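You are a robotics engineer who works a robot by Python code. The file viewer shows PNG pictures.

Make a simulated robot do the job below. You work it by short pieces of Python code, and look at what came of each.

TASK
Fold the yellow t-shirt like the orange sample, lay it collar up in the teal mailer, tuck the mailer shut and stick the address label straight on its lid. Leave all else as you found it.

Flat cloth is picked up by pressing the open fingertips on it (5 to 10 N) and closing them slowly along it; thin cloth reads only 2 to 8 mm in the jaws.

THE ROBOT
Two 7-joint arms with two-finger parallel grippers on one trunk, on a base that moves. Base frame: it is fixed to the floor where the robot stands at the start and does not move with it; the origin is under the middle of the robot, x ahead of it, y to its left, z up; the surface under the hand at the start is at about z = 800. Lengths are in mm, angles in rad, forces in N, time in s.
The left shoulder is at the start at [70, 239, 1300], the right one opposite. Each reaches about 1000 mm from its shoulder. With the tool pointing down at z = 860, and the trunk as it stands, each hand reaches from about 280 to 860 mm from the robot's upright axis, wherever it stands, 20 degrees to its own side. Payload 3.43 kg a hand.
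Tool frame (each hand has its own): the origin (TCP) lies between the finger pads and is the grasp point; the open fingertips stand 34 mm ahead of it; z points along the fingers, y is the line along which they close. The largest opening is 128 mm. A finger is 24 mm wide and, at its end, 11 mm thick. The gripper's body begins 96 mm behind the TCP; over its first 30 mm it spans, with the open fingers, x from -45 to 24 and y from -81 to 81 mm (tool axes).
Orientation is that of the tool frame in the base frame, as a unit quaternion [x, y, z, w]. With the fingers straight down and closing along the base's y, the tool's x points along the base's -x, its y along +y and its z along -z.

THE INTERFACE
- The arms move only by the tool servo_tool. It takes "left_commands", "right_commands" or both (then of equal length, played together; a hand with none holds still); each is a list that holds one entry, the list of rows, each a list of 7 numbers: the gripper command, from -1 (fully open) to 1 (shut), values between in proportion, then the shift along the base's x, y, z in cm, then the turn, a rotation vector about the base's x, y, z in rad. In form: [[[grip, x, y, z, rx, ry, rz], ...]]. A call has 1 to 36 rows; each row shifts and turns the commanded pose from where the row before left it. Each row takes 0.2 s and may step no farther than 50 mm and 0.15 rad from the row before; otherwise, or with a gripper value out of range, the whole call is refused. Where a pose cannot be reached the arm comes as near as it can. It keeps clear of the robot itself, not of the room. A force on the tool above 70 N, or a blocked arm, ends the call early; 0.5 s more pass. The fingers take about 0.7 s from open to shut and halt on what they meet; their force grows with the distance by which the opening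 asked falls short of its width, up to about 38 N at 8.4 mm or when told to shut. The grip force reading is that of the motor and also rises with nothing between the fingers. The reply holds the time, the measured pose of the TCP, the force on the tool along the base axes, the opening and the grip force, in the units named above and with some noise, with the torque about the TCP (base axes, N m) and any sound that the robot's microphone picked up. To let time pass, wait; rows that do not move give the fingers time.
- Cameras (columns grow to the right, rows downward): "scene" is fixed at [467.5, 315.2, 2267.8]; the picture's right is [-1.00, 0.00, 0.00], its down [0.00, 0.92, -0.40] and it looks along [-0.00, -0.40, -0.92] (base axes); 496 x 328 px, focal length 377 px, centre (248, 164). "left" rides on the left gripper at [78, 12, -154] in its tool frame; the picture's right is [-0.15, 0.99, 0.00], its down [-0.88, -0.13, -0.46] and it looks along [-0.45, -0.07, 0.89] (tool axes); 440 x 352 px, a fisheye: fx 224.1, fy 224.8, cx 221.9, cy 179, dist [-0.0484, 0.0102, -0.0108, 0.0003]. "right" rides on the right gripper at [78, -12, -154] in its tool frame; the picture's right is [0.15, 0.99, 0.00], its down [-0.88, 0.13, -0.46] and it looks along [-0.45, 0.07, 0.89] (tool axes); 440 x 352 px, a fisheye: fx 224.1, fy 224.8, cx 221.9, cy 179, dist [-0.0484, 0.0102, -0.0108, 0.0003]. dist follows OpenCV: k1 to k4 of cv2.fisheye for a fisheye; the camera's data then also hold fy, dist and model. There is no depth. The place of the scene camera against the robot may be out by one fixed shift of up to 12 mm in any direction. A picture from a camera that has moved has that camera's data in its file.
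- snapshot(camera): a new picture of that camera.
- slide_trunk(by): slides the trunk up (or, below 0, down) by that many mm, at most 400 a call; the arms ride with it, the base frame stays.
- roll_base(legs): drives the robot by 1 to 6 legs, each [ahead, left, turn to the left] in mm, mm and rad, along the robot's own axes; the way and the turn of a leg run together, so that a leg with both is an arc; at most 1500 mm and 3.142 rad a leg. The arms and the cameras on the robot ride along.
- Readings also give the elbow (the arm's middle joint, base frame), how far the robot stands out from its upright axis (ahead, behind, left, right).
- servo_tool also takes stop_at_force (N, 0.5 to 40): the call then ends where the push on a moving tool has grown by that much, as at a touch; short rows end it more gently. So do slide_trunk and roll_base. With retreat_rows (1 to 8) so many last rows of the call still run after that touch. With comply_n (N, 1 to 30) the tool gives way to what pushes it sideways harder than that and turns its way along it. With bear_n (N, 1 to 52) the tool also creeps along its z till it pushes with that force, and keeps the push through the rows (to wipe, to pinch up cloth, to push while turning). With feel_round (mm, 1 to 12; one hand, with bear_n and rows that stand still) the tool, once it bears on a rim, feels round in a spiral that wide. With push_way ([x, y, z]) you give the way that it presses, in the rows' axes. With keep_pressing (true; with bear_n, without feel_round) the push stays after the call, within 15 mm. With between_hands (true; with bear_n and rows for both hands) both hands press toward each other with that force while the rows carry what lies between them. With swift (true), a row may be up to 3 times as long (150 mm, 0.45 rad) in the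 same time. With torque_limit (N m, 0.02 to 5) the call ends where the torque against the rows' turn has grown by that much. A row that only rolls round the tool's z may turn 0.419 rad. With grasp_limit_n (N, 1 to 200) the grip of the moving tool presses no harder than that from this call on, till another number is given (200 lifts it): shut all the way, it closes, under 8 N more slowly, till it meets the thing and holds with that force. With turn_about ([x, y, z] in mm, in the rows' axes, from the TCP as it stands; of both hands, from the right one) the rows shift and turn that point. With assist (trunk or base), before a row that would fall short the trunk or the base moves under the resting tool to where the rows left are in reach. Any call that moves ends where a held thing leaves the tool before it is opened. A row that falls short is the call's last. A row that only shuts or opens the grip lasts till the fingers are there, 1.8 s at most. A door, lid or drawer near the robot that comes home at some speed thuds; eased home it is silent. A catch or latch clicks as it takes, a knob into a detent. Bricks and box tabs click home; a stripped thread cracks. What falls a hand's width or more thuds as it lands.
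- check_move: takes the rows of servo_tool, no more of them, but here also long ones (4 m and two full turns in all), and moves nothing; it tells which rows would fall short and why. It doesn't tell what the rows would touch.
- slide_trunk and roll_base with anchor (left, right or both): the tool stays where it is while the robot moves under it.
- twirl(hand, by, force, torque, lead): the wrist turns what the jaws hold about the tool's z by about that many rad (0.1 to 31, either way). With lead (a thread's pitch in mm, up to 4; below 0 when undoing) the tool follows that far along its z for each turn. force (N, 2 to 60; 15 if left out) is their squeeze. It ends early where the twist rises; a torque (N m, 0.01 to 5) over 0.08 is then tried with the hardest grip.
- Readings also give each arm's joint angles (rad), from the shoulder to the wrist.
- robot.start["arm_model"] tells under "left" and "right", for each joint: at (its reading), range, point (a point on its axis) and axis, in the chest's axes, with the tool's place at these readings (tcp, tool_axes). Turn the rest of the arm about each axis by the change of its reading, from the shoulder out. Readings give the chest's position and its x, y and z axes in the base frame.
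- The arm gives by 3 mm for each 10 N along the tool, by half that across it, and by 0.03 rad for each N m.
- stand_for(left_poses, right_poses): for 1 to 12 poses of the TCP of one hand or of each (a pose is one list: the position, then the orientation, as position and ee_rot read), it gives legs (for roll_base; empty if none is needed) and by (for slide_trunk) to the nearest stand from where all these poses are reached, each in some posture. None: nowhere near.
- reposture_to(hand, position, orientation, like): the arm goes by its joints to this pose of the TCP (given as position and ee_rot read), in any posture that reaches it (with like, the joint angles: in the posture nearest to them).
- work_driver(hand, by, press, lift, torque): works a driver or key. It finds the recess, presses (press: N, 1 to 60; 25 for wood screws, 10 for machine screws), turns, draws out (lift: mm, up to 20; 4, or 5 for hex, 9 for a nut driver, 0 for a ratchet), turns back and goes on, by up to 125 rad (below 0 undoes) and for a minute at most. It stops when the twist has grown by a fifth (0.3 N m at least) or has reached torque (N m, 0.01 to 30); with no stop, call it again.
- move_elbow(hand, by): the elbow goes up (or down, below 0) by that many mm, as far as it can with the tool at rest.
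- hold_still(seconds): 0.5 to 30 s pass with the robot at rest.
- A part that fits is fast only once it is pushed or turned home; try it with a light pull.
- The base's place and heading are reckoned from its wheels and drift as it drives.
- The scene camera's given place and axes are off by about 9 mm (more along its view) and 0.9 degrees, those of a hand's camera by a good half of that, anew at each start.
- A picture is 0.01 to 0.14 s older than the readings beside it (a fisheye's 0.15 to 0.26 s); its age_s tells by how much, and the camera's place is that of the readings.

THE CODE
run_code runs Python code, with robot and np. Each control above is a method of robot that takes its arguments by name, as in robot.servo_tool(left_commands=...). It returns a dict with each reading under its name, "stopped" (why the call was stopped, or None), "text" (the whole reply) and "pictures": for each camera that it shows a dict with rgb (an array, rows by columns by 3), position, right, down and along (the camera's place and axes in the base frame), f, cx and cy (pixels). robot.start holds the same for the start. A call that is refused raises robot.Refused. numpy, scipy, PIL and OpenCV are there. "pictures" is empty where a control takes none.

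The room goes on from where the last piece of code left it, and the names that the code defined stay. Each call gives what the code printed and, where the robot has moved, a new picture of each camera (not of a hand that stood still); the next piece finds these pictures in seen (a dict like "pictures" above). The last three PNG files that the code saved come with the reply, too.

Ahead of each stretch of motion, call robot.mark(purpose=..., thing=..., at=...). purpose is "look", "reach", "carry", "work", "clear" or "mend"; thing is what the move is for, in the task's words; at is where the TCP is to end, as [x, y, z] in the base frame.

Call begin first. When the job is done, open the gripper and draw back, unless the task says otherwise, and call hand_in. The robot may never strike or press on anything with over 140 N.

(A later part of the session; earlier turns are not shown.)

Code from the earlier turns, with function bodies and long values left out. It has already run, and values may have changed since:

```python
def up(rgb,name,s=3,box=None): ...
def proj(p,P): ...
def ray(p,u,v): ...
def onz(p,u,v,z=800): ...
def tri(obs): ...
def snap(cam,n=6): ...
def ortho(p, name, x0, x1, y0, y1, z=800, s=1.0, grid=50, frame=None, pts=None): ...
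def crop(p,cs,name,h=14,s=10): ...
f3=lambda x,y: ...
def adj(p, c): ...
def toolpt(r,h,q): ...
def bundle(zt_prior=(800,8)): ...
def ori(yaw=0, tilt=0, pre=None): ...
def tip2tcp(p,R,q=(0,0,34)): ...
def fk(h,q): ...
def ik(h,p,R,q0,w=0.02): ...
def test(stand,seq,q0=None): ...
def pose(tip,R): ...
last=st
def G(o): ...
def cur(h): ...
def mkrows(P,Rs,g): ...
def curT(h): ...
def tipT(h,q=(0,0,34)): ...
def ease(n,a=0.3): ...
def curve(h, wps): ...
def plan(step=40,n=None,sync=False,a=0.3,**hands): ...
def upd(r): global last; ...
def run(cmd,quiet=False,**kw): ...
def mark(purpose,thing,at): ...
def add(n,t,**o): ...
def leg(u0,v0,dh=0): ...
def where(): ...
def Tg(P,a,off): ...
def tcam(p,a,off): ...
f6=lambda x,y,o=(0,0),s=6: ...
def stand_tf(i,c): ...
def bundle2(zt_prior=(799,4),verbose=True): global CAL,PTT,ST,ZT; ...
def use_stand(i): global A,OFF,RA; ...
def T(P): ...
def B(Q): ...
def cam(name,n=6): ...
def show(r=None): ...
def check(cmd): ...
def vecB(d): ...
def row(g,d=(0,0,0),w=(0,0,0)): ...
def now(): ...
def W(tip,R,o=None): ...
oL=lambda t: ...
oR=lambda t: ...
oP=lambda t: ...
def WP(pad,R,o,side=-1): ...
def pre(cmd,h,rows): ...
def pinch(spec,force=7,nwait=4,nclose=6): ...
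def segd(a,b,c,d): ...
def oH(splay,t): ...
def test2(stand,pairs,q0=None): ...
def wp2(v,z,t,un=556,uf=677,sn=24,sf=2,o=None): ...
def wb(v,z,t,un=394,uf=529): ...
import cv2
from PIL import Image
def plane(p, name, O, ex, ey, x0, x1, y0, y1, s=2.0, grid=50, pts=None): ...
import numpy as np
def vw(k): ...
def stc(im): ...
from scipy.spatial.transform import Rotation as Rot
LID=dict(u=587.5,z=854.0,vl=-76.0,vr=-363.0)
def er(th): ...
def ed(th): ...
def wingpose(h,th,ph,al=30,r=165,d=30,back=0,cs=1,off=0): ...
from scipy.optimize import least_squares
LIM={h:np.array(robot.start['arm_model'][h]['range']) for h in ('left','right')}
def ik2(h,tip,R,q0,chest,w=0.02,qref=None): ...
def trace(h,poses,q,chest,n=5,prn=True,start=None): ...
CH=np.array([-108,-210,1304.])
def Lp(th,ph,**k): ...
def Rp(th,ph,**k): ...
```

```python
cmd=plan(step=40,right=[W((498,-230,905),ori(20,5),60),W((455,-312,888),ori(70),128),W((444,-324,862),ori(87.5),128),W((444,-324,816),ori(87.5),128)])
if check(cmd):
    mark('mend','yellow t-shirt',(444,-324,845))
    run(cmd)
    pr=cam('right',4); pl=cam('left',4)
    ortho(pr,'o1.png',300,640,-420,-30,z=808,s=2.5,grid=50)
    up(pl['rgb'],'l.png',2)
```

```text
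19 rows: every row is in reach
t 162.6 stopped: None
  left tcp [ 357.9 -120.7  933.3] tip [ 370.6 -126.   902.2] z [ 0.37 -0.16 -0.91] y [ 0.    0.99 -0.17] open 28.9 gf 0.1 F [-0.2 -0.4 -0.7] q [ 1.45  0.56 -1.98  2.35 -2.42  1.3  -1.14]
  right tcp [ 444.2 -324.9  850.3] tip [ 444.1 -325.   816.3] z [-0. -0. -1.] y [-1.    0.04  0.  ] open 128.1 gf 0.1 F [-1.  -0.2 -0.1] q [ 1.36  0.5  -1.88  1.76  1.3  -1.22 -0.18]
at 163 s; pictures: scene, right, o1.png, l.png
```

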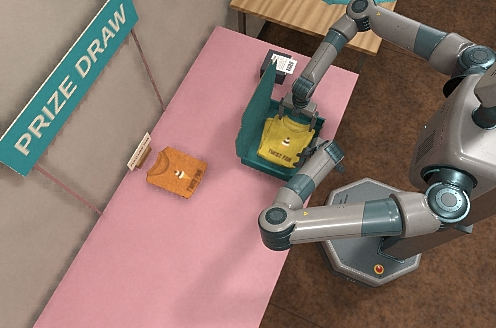

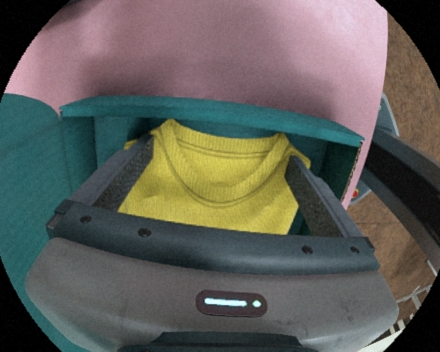

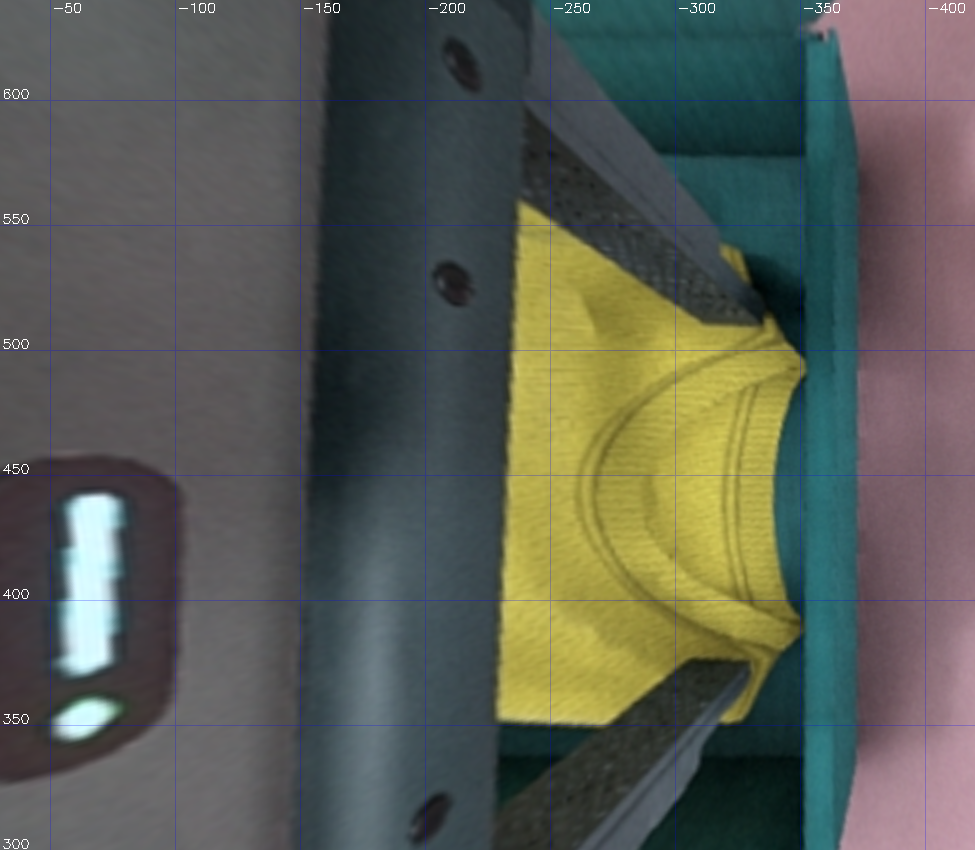

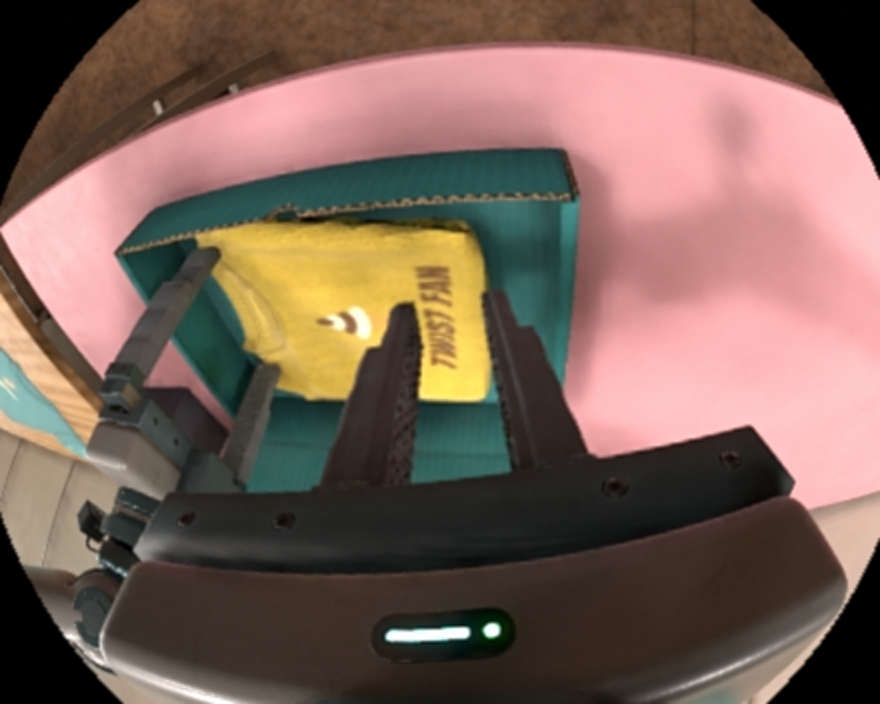

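```python
pl0=pl; ps0=cam('scene',6)
rows=[row(-1)]*5+[row(-1,(3.5,0.5,0),(0,0,np.radians(1.0)))]*4
print(rows[-1])
mark('mend','yellow t-shirt',(458,-322,840))
r=run({'right_commands':[rows]},bear_n=4,keep_pressing=True)
pr=cam('right',4); pl=cam('left',4); ps=cam('scene',6)
up(pr['rgb'],'r.png',2)
Image.fromarray(np.vstack([cv2.resize(np.asarray(x['rgb']).astype(np.uint8)[60:230,50:310],None,fx=3.5,fy=3.5,interpolation=cv2.INTER_CUBIC) for x in (pl0,pl)])).save('l.png')
Image.fromarray(np.hstack([cv2.resize(np.asarray(x['rgb']).astype(np.uint8)[85:190,230:335],None,fx=7,fy=7,interpolation=cv2.INTER_CUBIC) for x in (ps0,ps)])).save('s.png')
```

```text
[-1.0, 0.3389726370681586, -0.10048657282969889, 0.0, 0.0, 0.0, 0.017453292519943295]
t 164.9 stopped: None
  left tcp [ 357.9 -120.6  933.3] tip [ 370.6 -125.9  902.2] z [ 0.37 -0.16 -0.91] y [ 0.    0.99 -0.17] open 28.9 gf 0.1 F [-0.3 -0.6 -1. ] q [ 1.45  0.56 -1.98  2.35 -2.42  1.3  -1.14]
  right tcp [ 457.3 -323.3  842.4] tip [ 457.  -323.4  808.4] z [-0.01 -0.   -1.  ] y [-1.   -0.02  0.01] open 128.1 gf 0.0 F [-2.2  0.2  1.9] q [ 1.35  0.48 -1.88  1.69  1.32 -1.21 -0.29]
at 165 s; pictures: scene, right, r.png, l.png, s.png
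```

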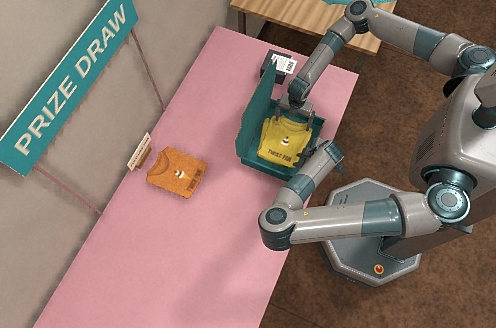

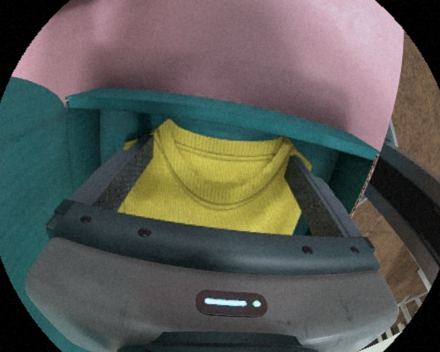

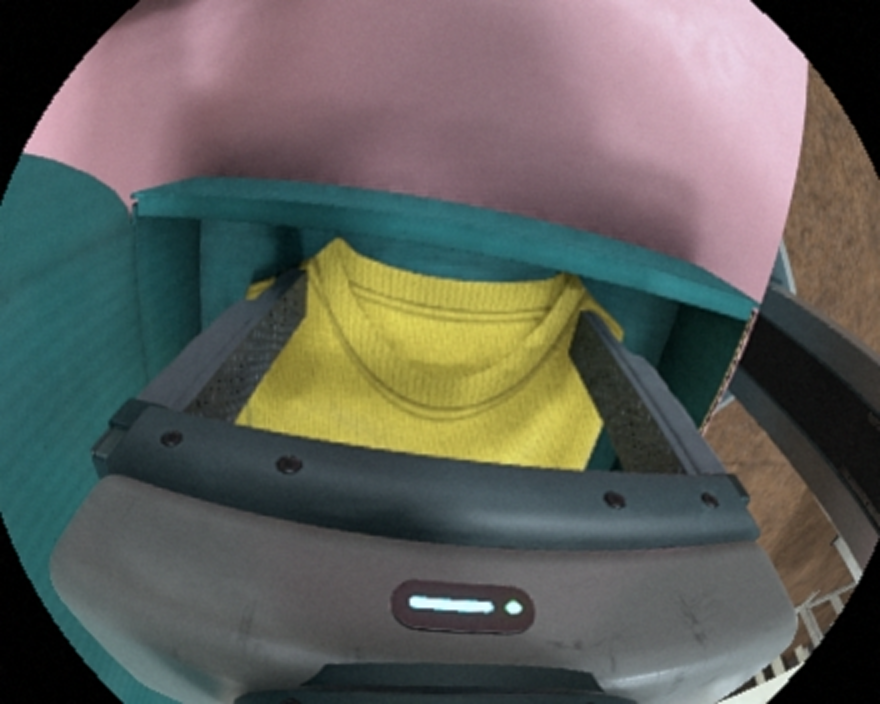

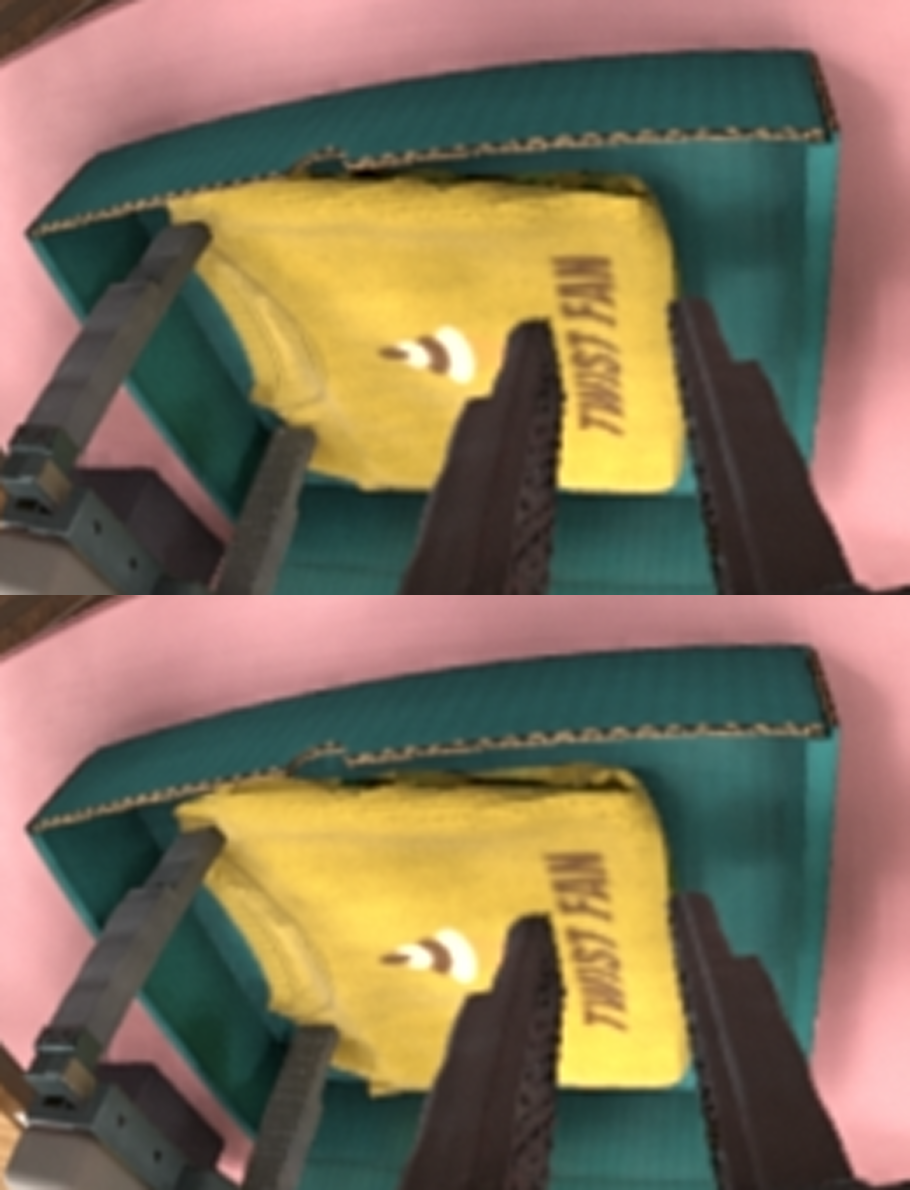

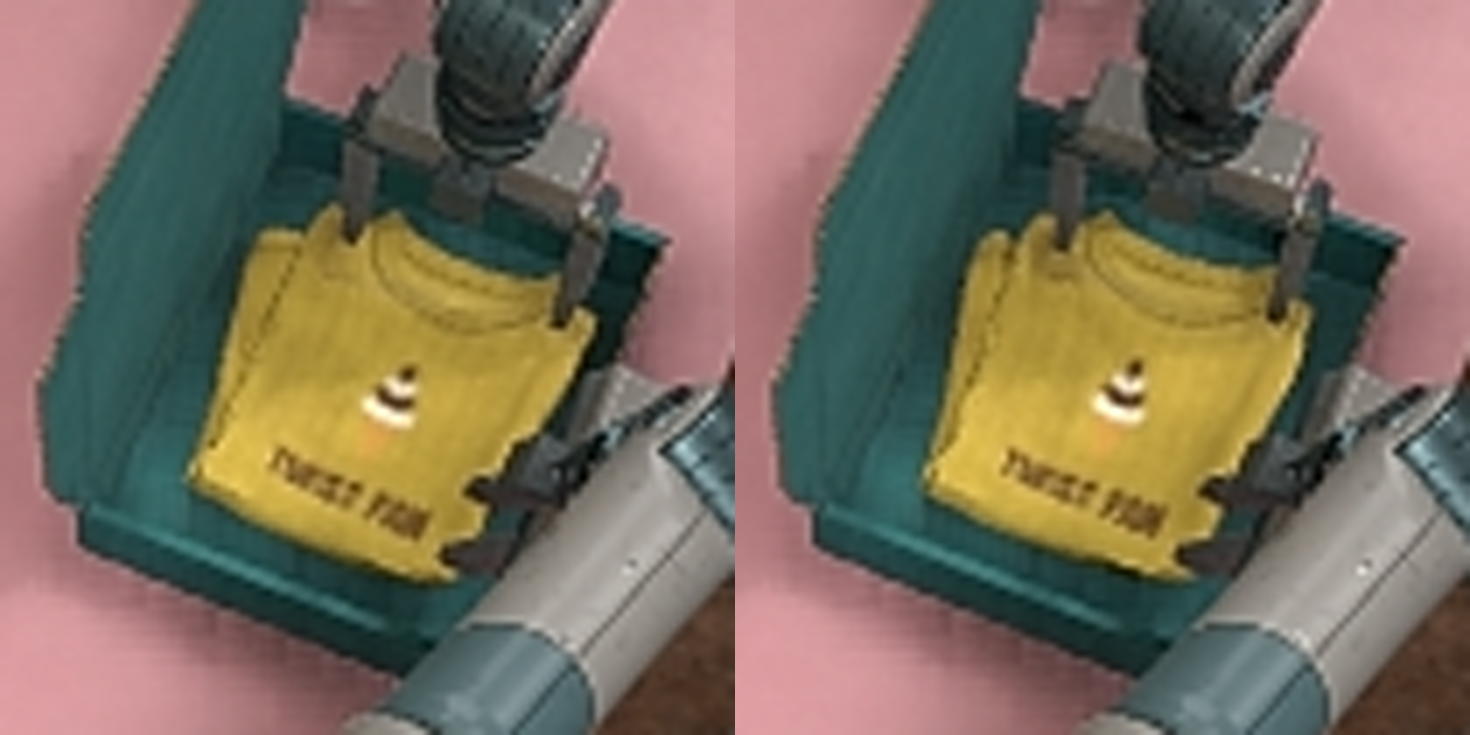

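```python
pl0=pl; ps0=ps
rows=[row(-1,(3.75,1.0,0),(0,0,np.radians(0.6)))]*4
mark('mend','yellow t-shirt',(472,-319,840))
r=run({'right_commands':[rows]},bear_n=4,keep_pressing=True)
pr=cam('right',4); pl=cam('left',4); ps=cam('scene',6)
ortho(ps,'o1.png',300,640,-420,-30,z=818,s=2.5,grid=50)
Image.fromarray(np.vstack([cv2.resize(np.asarray(x['rgb']).astype(np.uint8)[60:230,50:310],None,fx=3.5,fy=3.5,interpolation=cv2.INTER_CUBIC) for x in (pl0,pl)])).save('l.png')
Image.fromarray(np.hstack([cv2.resize(np.asarray(x['rgb']).astype(np.uint8)[85:190,230:335],None,fx=7,fy=7,interpolation=cv2.INTER_CUBIC) for x in (ps0,ps)])).save('s.png')
```

```text
t 166.4 stopped: None
  left tcp [ 357.8 -120.6  933.3] tip [ 370.5 -126.   902.2] z [ 0.37 -0.16 -0.91] y [ 0.    0.99 -0.17] open 28.9 gf 0.0 F [-0.5 -0.4 -0.7] q [ 1.45  0.56 -1.98  2.35 -2.42  1.3  -1.14]
  right tcp [ 472.5 -319.   842.2] tip [ 472.3 -319.3  808.2] z [-0.01 -0.01 -1.  ] y [-1.   -0.06  0.01] open 128.1 gf 0.1 F [-2.5 -0.4  3.3] q [ 1.35  0.45 -1.87  1.64  1.34 -1.21 -0.37]
at 167 s; pictures: scene, right, o1.png, l.png, s.png
```

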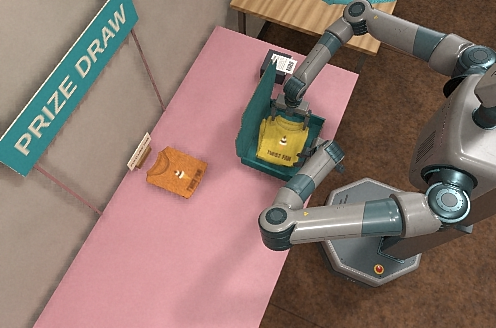

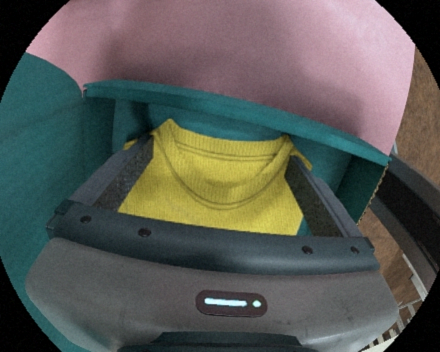

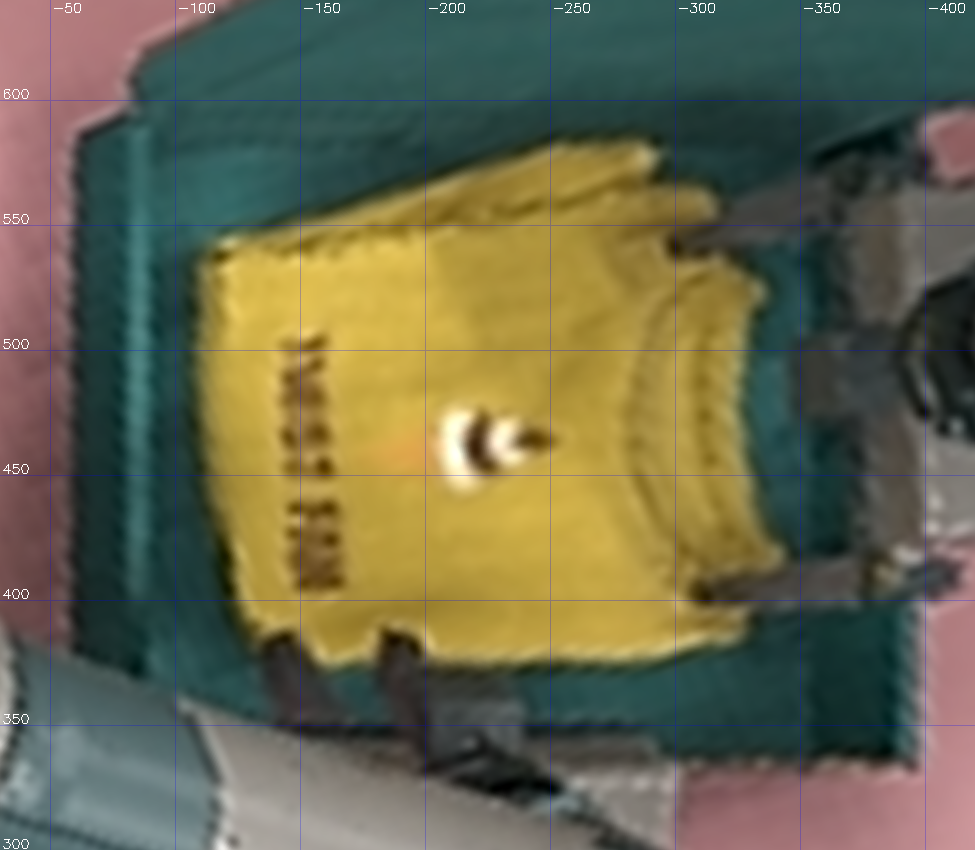

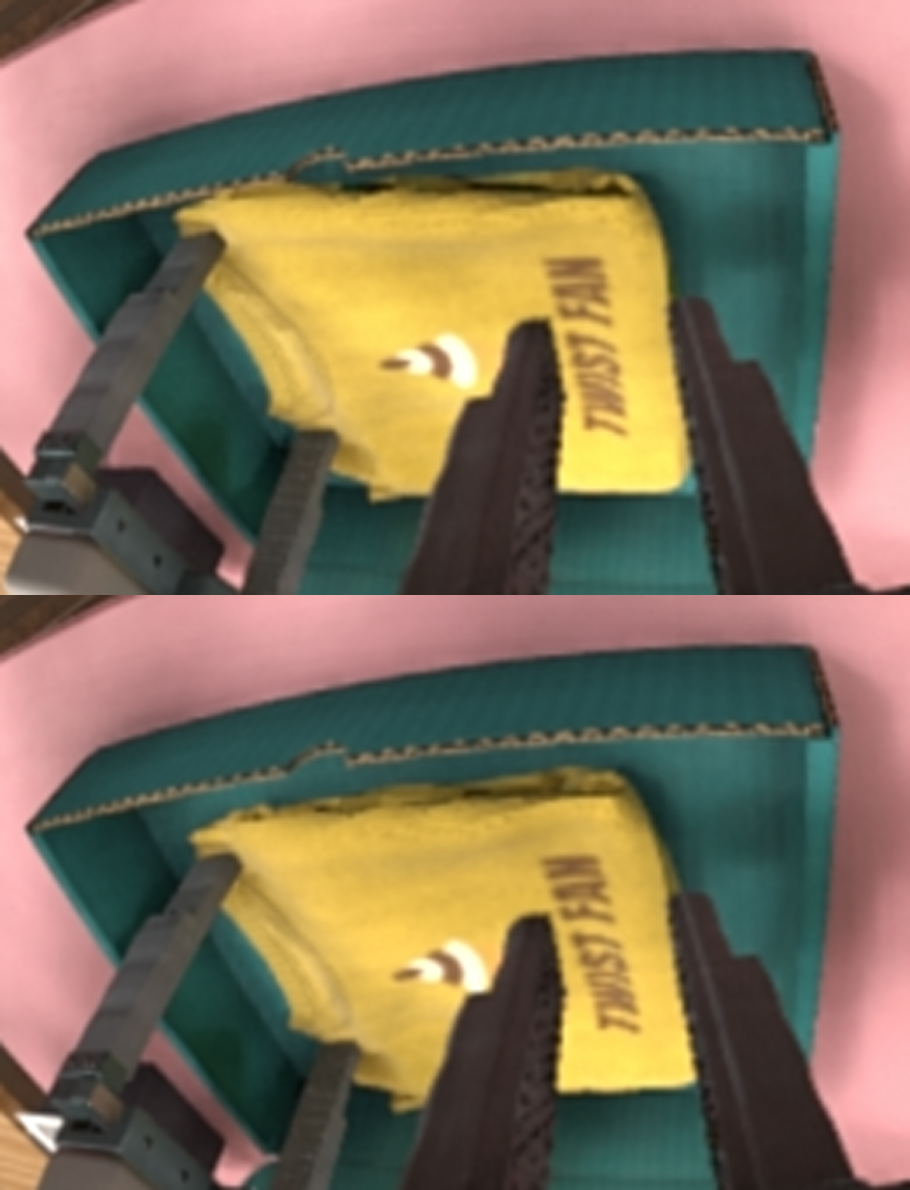

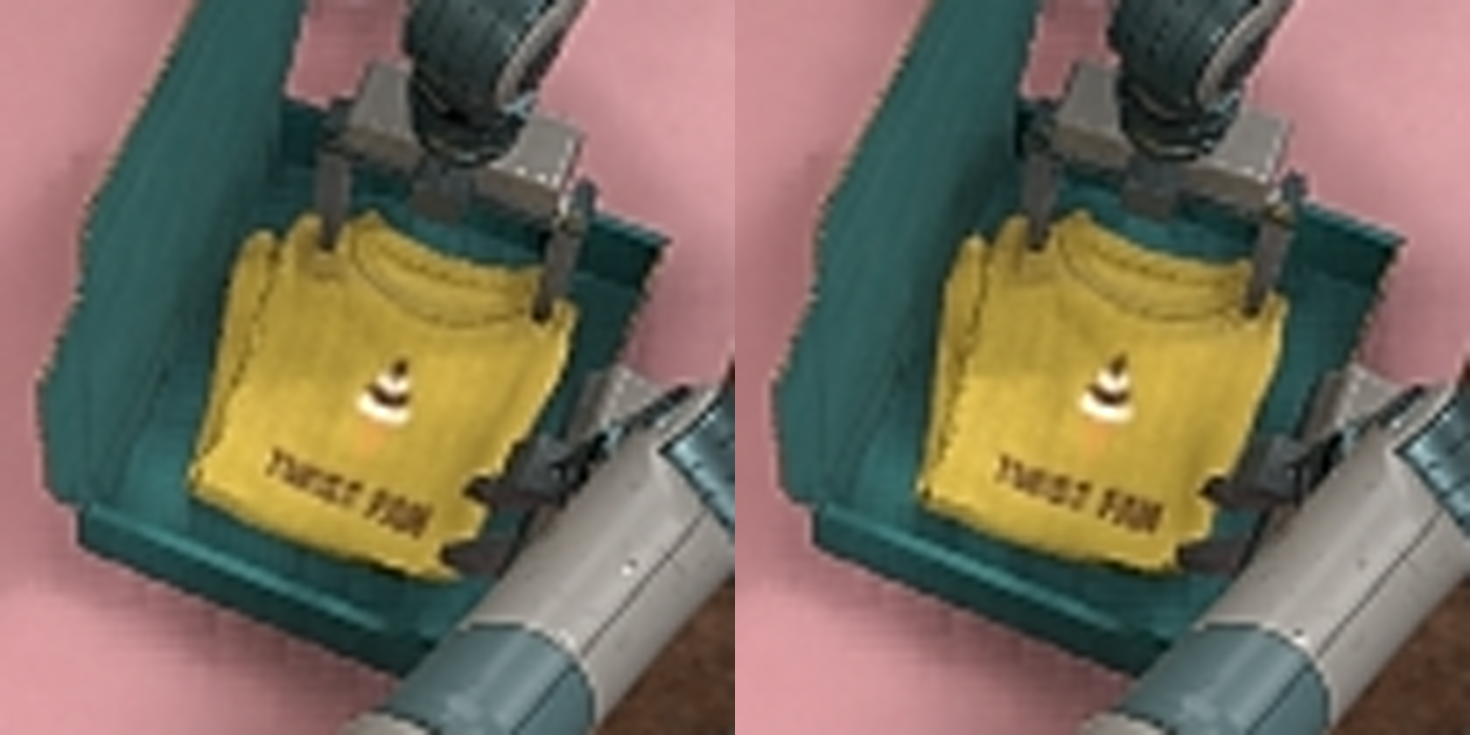

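```python
pl=cam('left',8); pr=cam('right',8)
ortho(pl,'o1.png',320,620,-380,-80,z=808,s=3,grid=25)
ortho(pr,'o2.png',320,620,-380,-80,z=808,s=3,grid=25)
up(pl['rgb'],'l.png',6,box=(80,90,260,150))
print(pl['position'],pr['position'])
```

```text
[ 228.503  -91.786 1044.803] [ 488.609 -390.93   999.143]
at 167 s; pictures: o1.png, o2.png, l.png
```

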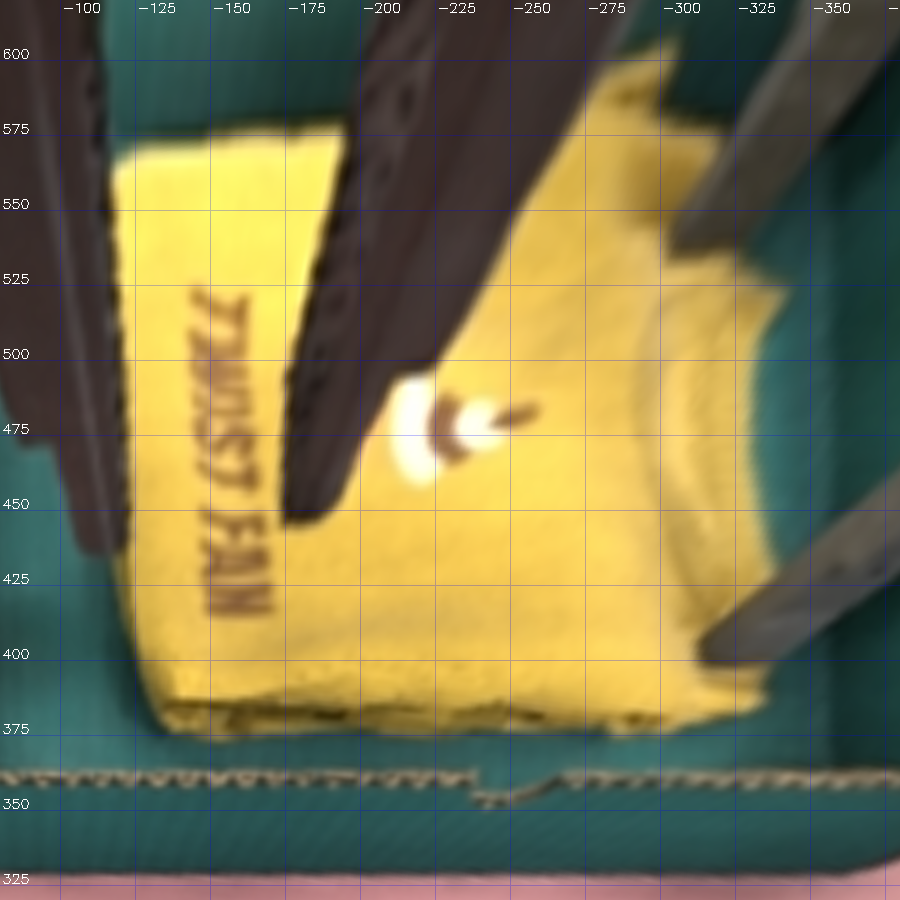

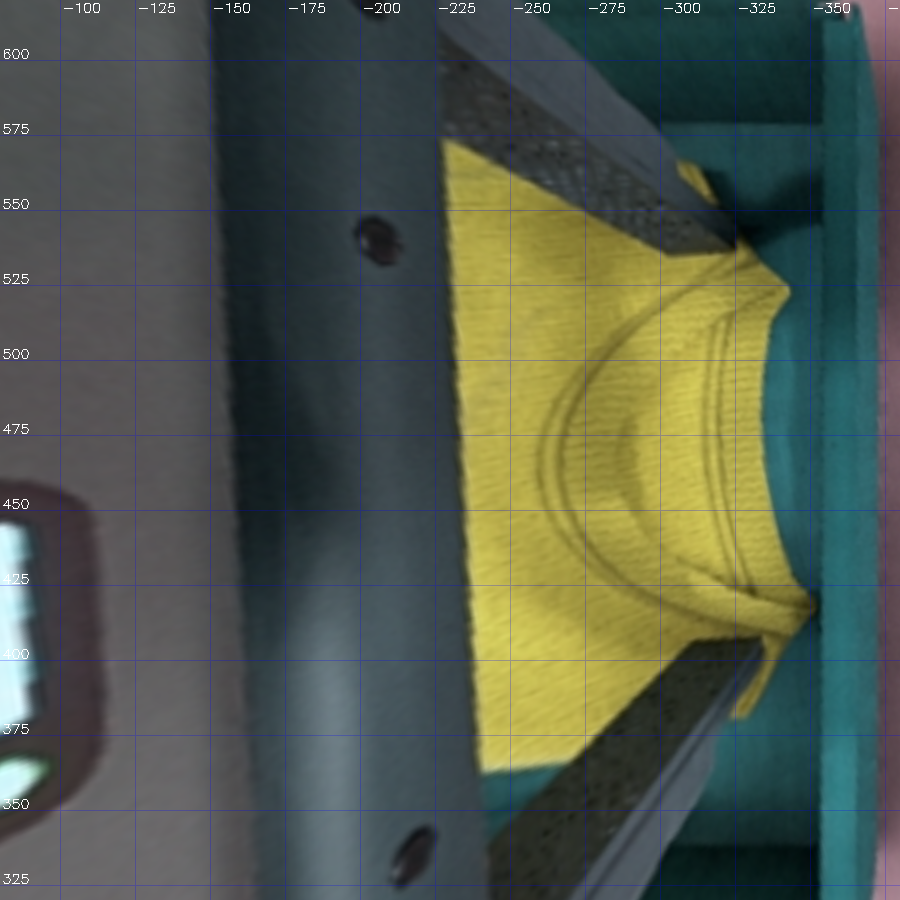

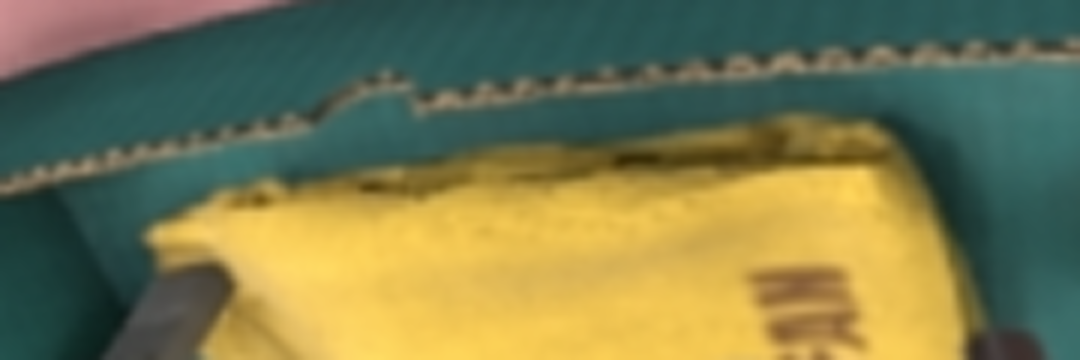

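```python
pl0=pl; ps0=ps
y0=93.5
cmd=plan(step=35,right=[W((472,-316,846),ori(y0),128),W((470,-240,850),ori(y0),128),W((469,-228,836),ori(y0),128),W((469,-228,818),ori(y0),128)])
if check(cmd):
    mark('mend','yellow t-shirt',(491,-225,845))
    run(cmd)
    rows=[row(-1)]*3+[row(-1,(22/6,0.5,0),(0,0,np.radians(-4/6)))]*6
    r=run({'right_commands':[rows]},bear_n=4,keep_pressing=True)
    pr=cam('right',4); pl=cam('left',4); ps=cam('scene',6)
    ortho(pl,'o1.png',320,620,-380,-80,z=808,s=3,grid=25)
    ortho(pr,'o2.png',320,620,-380,-80,z=812,s=3,grid=25)
    Image.fromarray(np.hstack([cv2.resize(np.asarray(x['rgb']).astype(np.uint8)[85:190,230:335],None,fx=7,fy=7,interpolation=cv2.INTER_CUBIC) for x in (ps0,ps)])).save('s.png')
```

```text
6 rows: every row is in reach
t 168.3 stopped: None
  left tcp [ 357.9 -120.6  933.4] tip [ 370.7 -126.   902.3] z [ 0.37 -0.16 -0.91] y [ 0.    0.99 -0.17] open 28.9 gf 0.0 F [-0.3 -0.7 -0.9] q [ 1.45  0.56 -1.98  2.35 -2.42  1.3  -1.14]
  right tcp [ 469.  -227.9  851.2] tip [ 469.2 -227.9  817.2] z [ 0.01  0.   -1.  ] y [-1.   -0.06 -0.01] open 128.1 gf 0.1 F [-0.1 -1.   0.9] q [ 1.35  0.28 -1.84  1.57  1.34 -1.24 -0.26]
t 170.7 stopped: None
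  left tcp [ 357.9 -120.1  933.3] tip [ 370.6 -125.6  902.2] z [ 0.37 -0.16 -0.91] y [ 0.    0.99 -0.17] open 28.9 gf 0.1 F [-0.1 -0.7 -0.5] q [ 1.45  0.56 -1.98  2.35 -2.42  1.3  -1.14]
  right tcp [ 490.7 -225.2  848. ] tip [ 490.8 -225.1  814. ] z [ 0.    0.01 -1.  ] y [-1.  0. -0.] open 128.1 gf 0.2 F [-3.1 -0.1  1.8] q [ 1.34  0.26 -1.82  1.48  1.36 -1.24 -0.27]
at 171 s; pictures: scene, right, o1.png, o2.png, s.png
```

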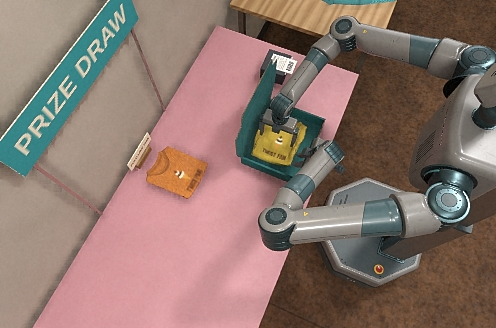

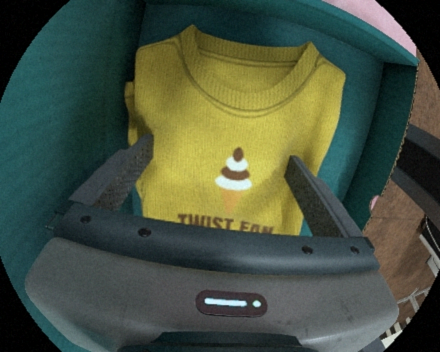

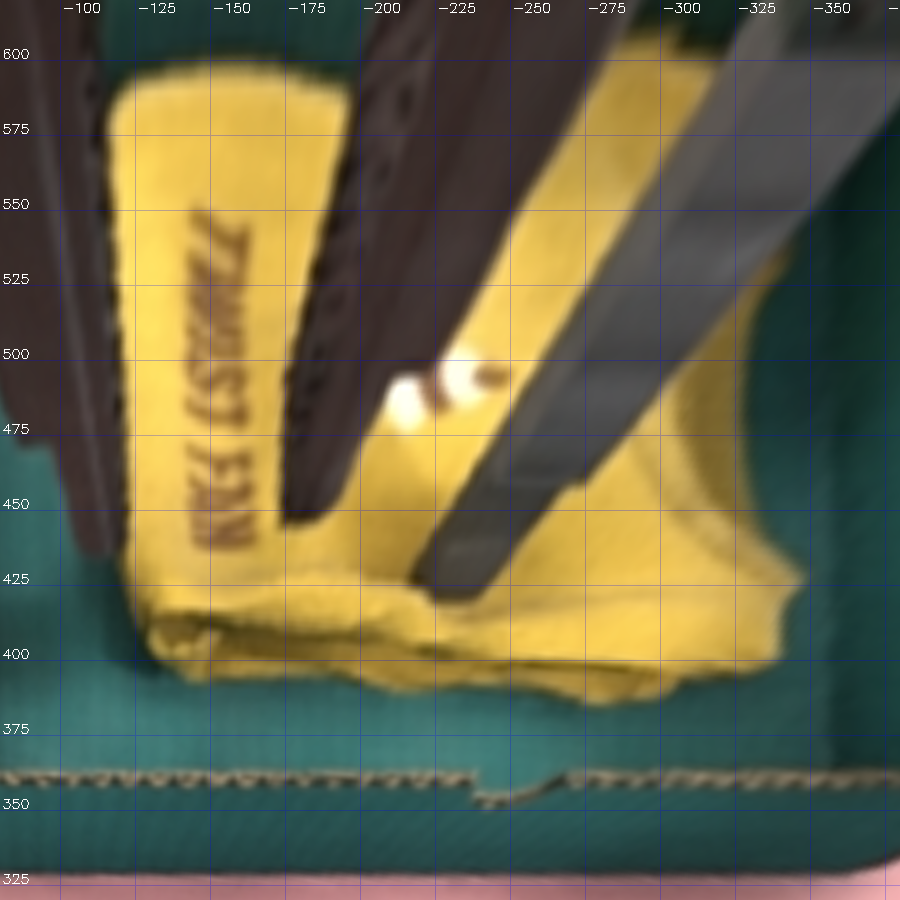

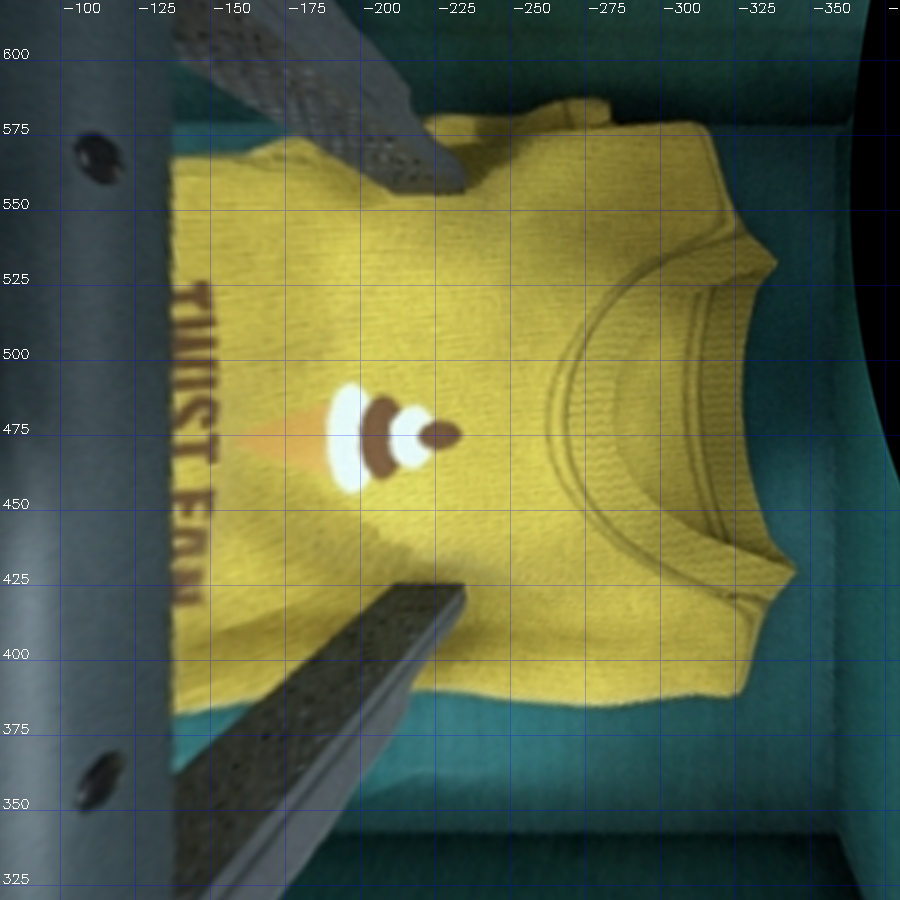

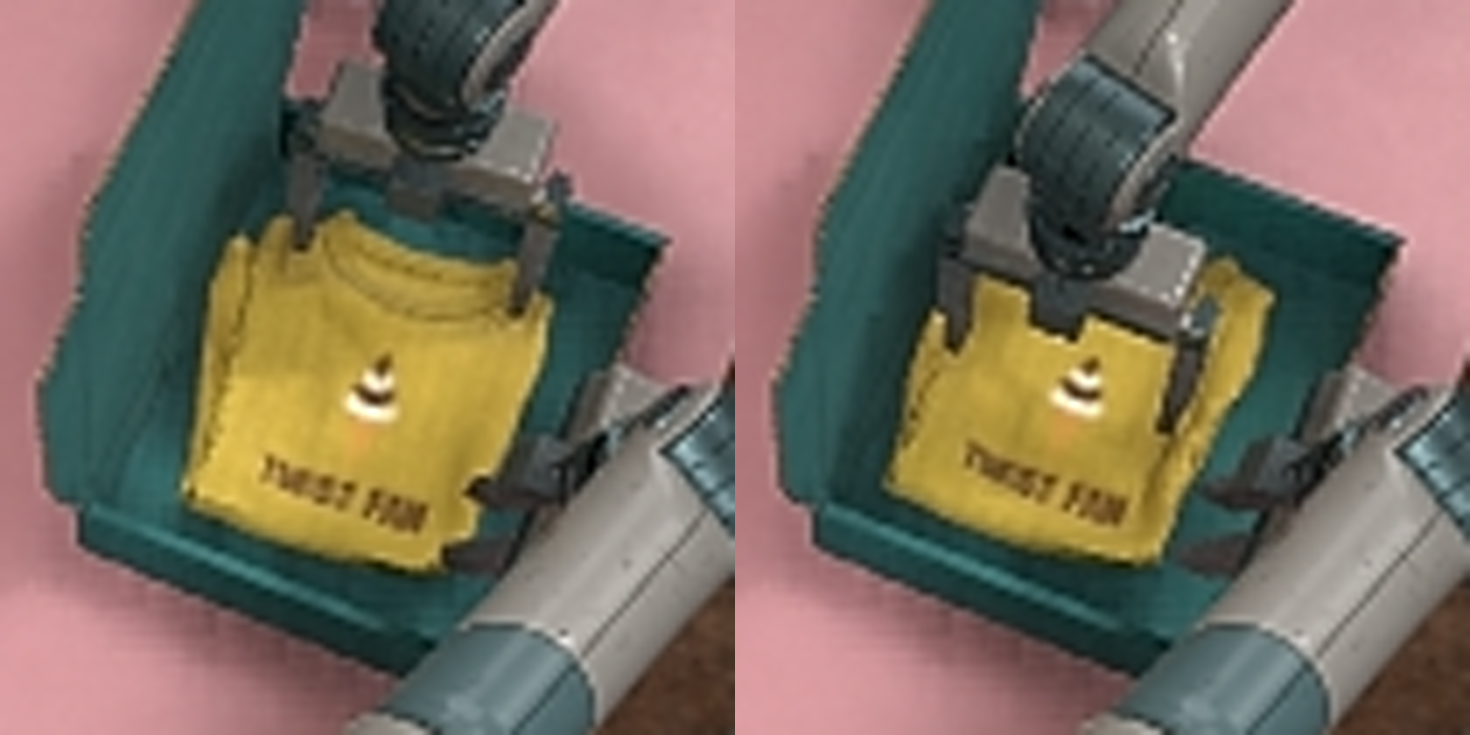

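```python
def Lp(th,ph,**k): return wingpose('left',th,ph,**{**dict(al=-12,r=198,d=41,cs=1),**k})
def Rp(th,ph,**k): return wingpose('right',th,ph,**{**dict(al=22,r=165,d=35,cs=-1),**k})
for h,F in (('left',Lp),('right',Rp)):
    q=np.array(last[h+'_joint angles'])
    poses=[('pre',F(90,0,back=70)),('grip',F(90,0)),('f50',F(85,50)),('f95',F(70,95)),('45',F(45,95)),('35',F(35,92)),('28',F(28,92)),('24',F(24,92))]
    print(h); trace(h,poses,q,CH,start=(tipT(h),curT(h)[1]))
Rl=Lp(90,0)[1]
from scipy.spatial.transform import Slerp
def mix(Ra,Rb,t): return Slerp([0,1],Rot.concatenate([Ra,Rb]))(t)
R0l=curT('left')[1]; R0r=curT('right')[1]
cmd=plan(step=40,sync=True,right=[W((488,-226,850),R0r,128),W((472,-275,955),R0r,100)],left=[W((372,-118,925),R0l,29),W((400,-70,1020),mix(R0l,Rl,0.3),35)])
if check(cmd):
    mark('reach','teal mailer wings',(587,-400,1050))
    run(cmd)
    pr=cam('right',6); pl=cam('left',6); ps=cam('scene',6)
    ortho(pr,'o1.png',320,620,-380,-80,z=822,s=3,grid=25)
    ortho(pl,'o2.png',320,620,-380,-80,z=822,s=3,grid=25)
```

```text
left
  pre        e 0 a 0.0 q [ 1.74  0.35 -1.65  1.3  -1.54  1.76 -0.64] elbow [ 365.  148. 1371.] wrist [ 587. -106. 1385.]
  grip       e 0 a 0.0 q [ 1.65  0.39 -1.69  1.34 -1.6   1.68 -0.63] elbow [ 365.  163. 1334.] wrist [ 588.  -91. 1316.]
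  f50        e 0 a 0.0 q [ 1.64  0.44 -1.65  1.47 -1.51  1.68  0.34] elbow [ 357.  185. 1329.] wrist [ 559.  -86. 1315.]
  f95        e 0 a 0.0 q [ 1.58  0.59 -1.62  1.92 -1.71  1.48  1.42] elbow [ 330.  244. 1306.] wrist [ 444.  -75. 1293.]
  45         e 0 a 0.0 q [ 1.39  0.63 -1.77  2.39 -2.45  1.59  1.9 ] elbow [ 315.  258. 1234.] wrist [ 271.  -75. 1191.]
  35         e 0 a 0.0 q [ 1.28  0.59 -1.92  2.45 -2.82  1.72  1.96] elbow [ 311.  244. 1188.] wrist [ 218.  -76. 1131.]
  28         e 3 a 2.1 q [ 1.62  0.2  -2.54  2.43 -2.83  1.69  2.64] elbow [ 381.   97. 1300.] wrist [ 190.  -86. 1089.]
  24         e 7 a 4.6 q [ 1.55  0.15 -2.54  2.4  -2.83  1.8   2.66] elbow [ 382.   79. 1270.] wrist [ 178.  -98. 1067.]
right
  pre        e 0 a 0.0 q [ 1.57  0.72 -1.49  1.37  1.86 -1.41 -0.93] elbow [ 301. -704. 1309.] wrist [ 587. -525. 1334.]
  grip       e 0 a 0.0 q [ 1.48  0.68 -1.52  1.38  1.81 -1.31 -0.91] elbow [ 309. -691. 1277.] wrist [ 587. -499. 1269.]
  f50        e 0 a 0.0 q [ 1.46  0.82 -1.56  1.94  1.23 -1.15  0.47] elbow [ 271. -739. 1273.] wrist [ 447. -451. 1259.]
  f95        e 0 a 0.0 q [ 1.22  0.67 -1.5   2.28  0.54 -1.66  1.63] elbow [ 293. -688. 1188.] wrist [ 318. -351. 1198.]
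  45         e 0 a 0.0 q [ 0.96  0.65 -1.82  2.36 -0.35 -1.78  1.8 ] elbow [ 248. -683. 1095.] wrist [ 198. -351. 1052.]
  35         e 0 a 0.0 q [ 0.88  0.64 -1.95  2.25 -0.67 -1.78  1.84] elbow [ 229. -679. 1068.] wrist [ 169. -358.  981.]
  28         e 0 a 0.0 q [ 0.82  0.61 -2.01  2.13 -0.85 -1.79  1.91] elbow [ 218. -669. 1046.] wrist [ 157. -358.  929.]
  24         e 0 a 0.0 q [ 0.79  0.59 -2.03  2.05 -0.93 -1.8   1.95] elbow [ 213. -662. 1035.] wrist [ 153. -358.  899.]
7 rows: every row is in reach
t 173.0 stopped: None
  left tcp [ 388.3  -70.6 1052.1] tip [ 399.6  -70.4 1020. ] z [ 0.33  0.01 -0.94] y [-0.45  0.88 -0.15] open 35.0 gf 0.1 F [-0.5 -0.  -1.2] q [ 1.68  0.63 -1.79  2.35 -1.96  1.46 -0.9 ]
  right tcp [ 472.6 -274.9  987.6] tip [ 473.  -274.7  953.6] z [ 0.01  0.01 -1.  ] y [-1.    0.   -0.01] open 99.0 gf 0.1 F [-0.3  0.5 -0.7] q [ 1.54  0.43 -1.74  1.76  1.5  -1.39 -0.21]
at 173 s; pictures: scene, right, left, o1.png, o2.png
```

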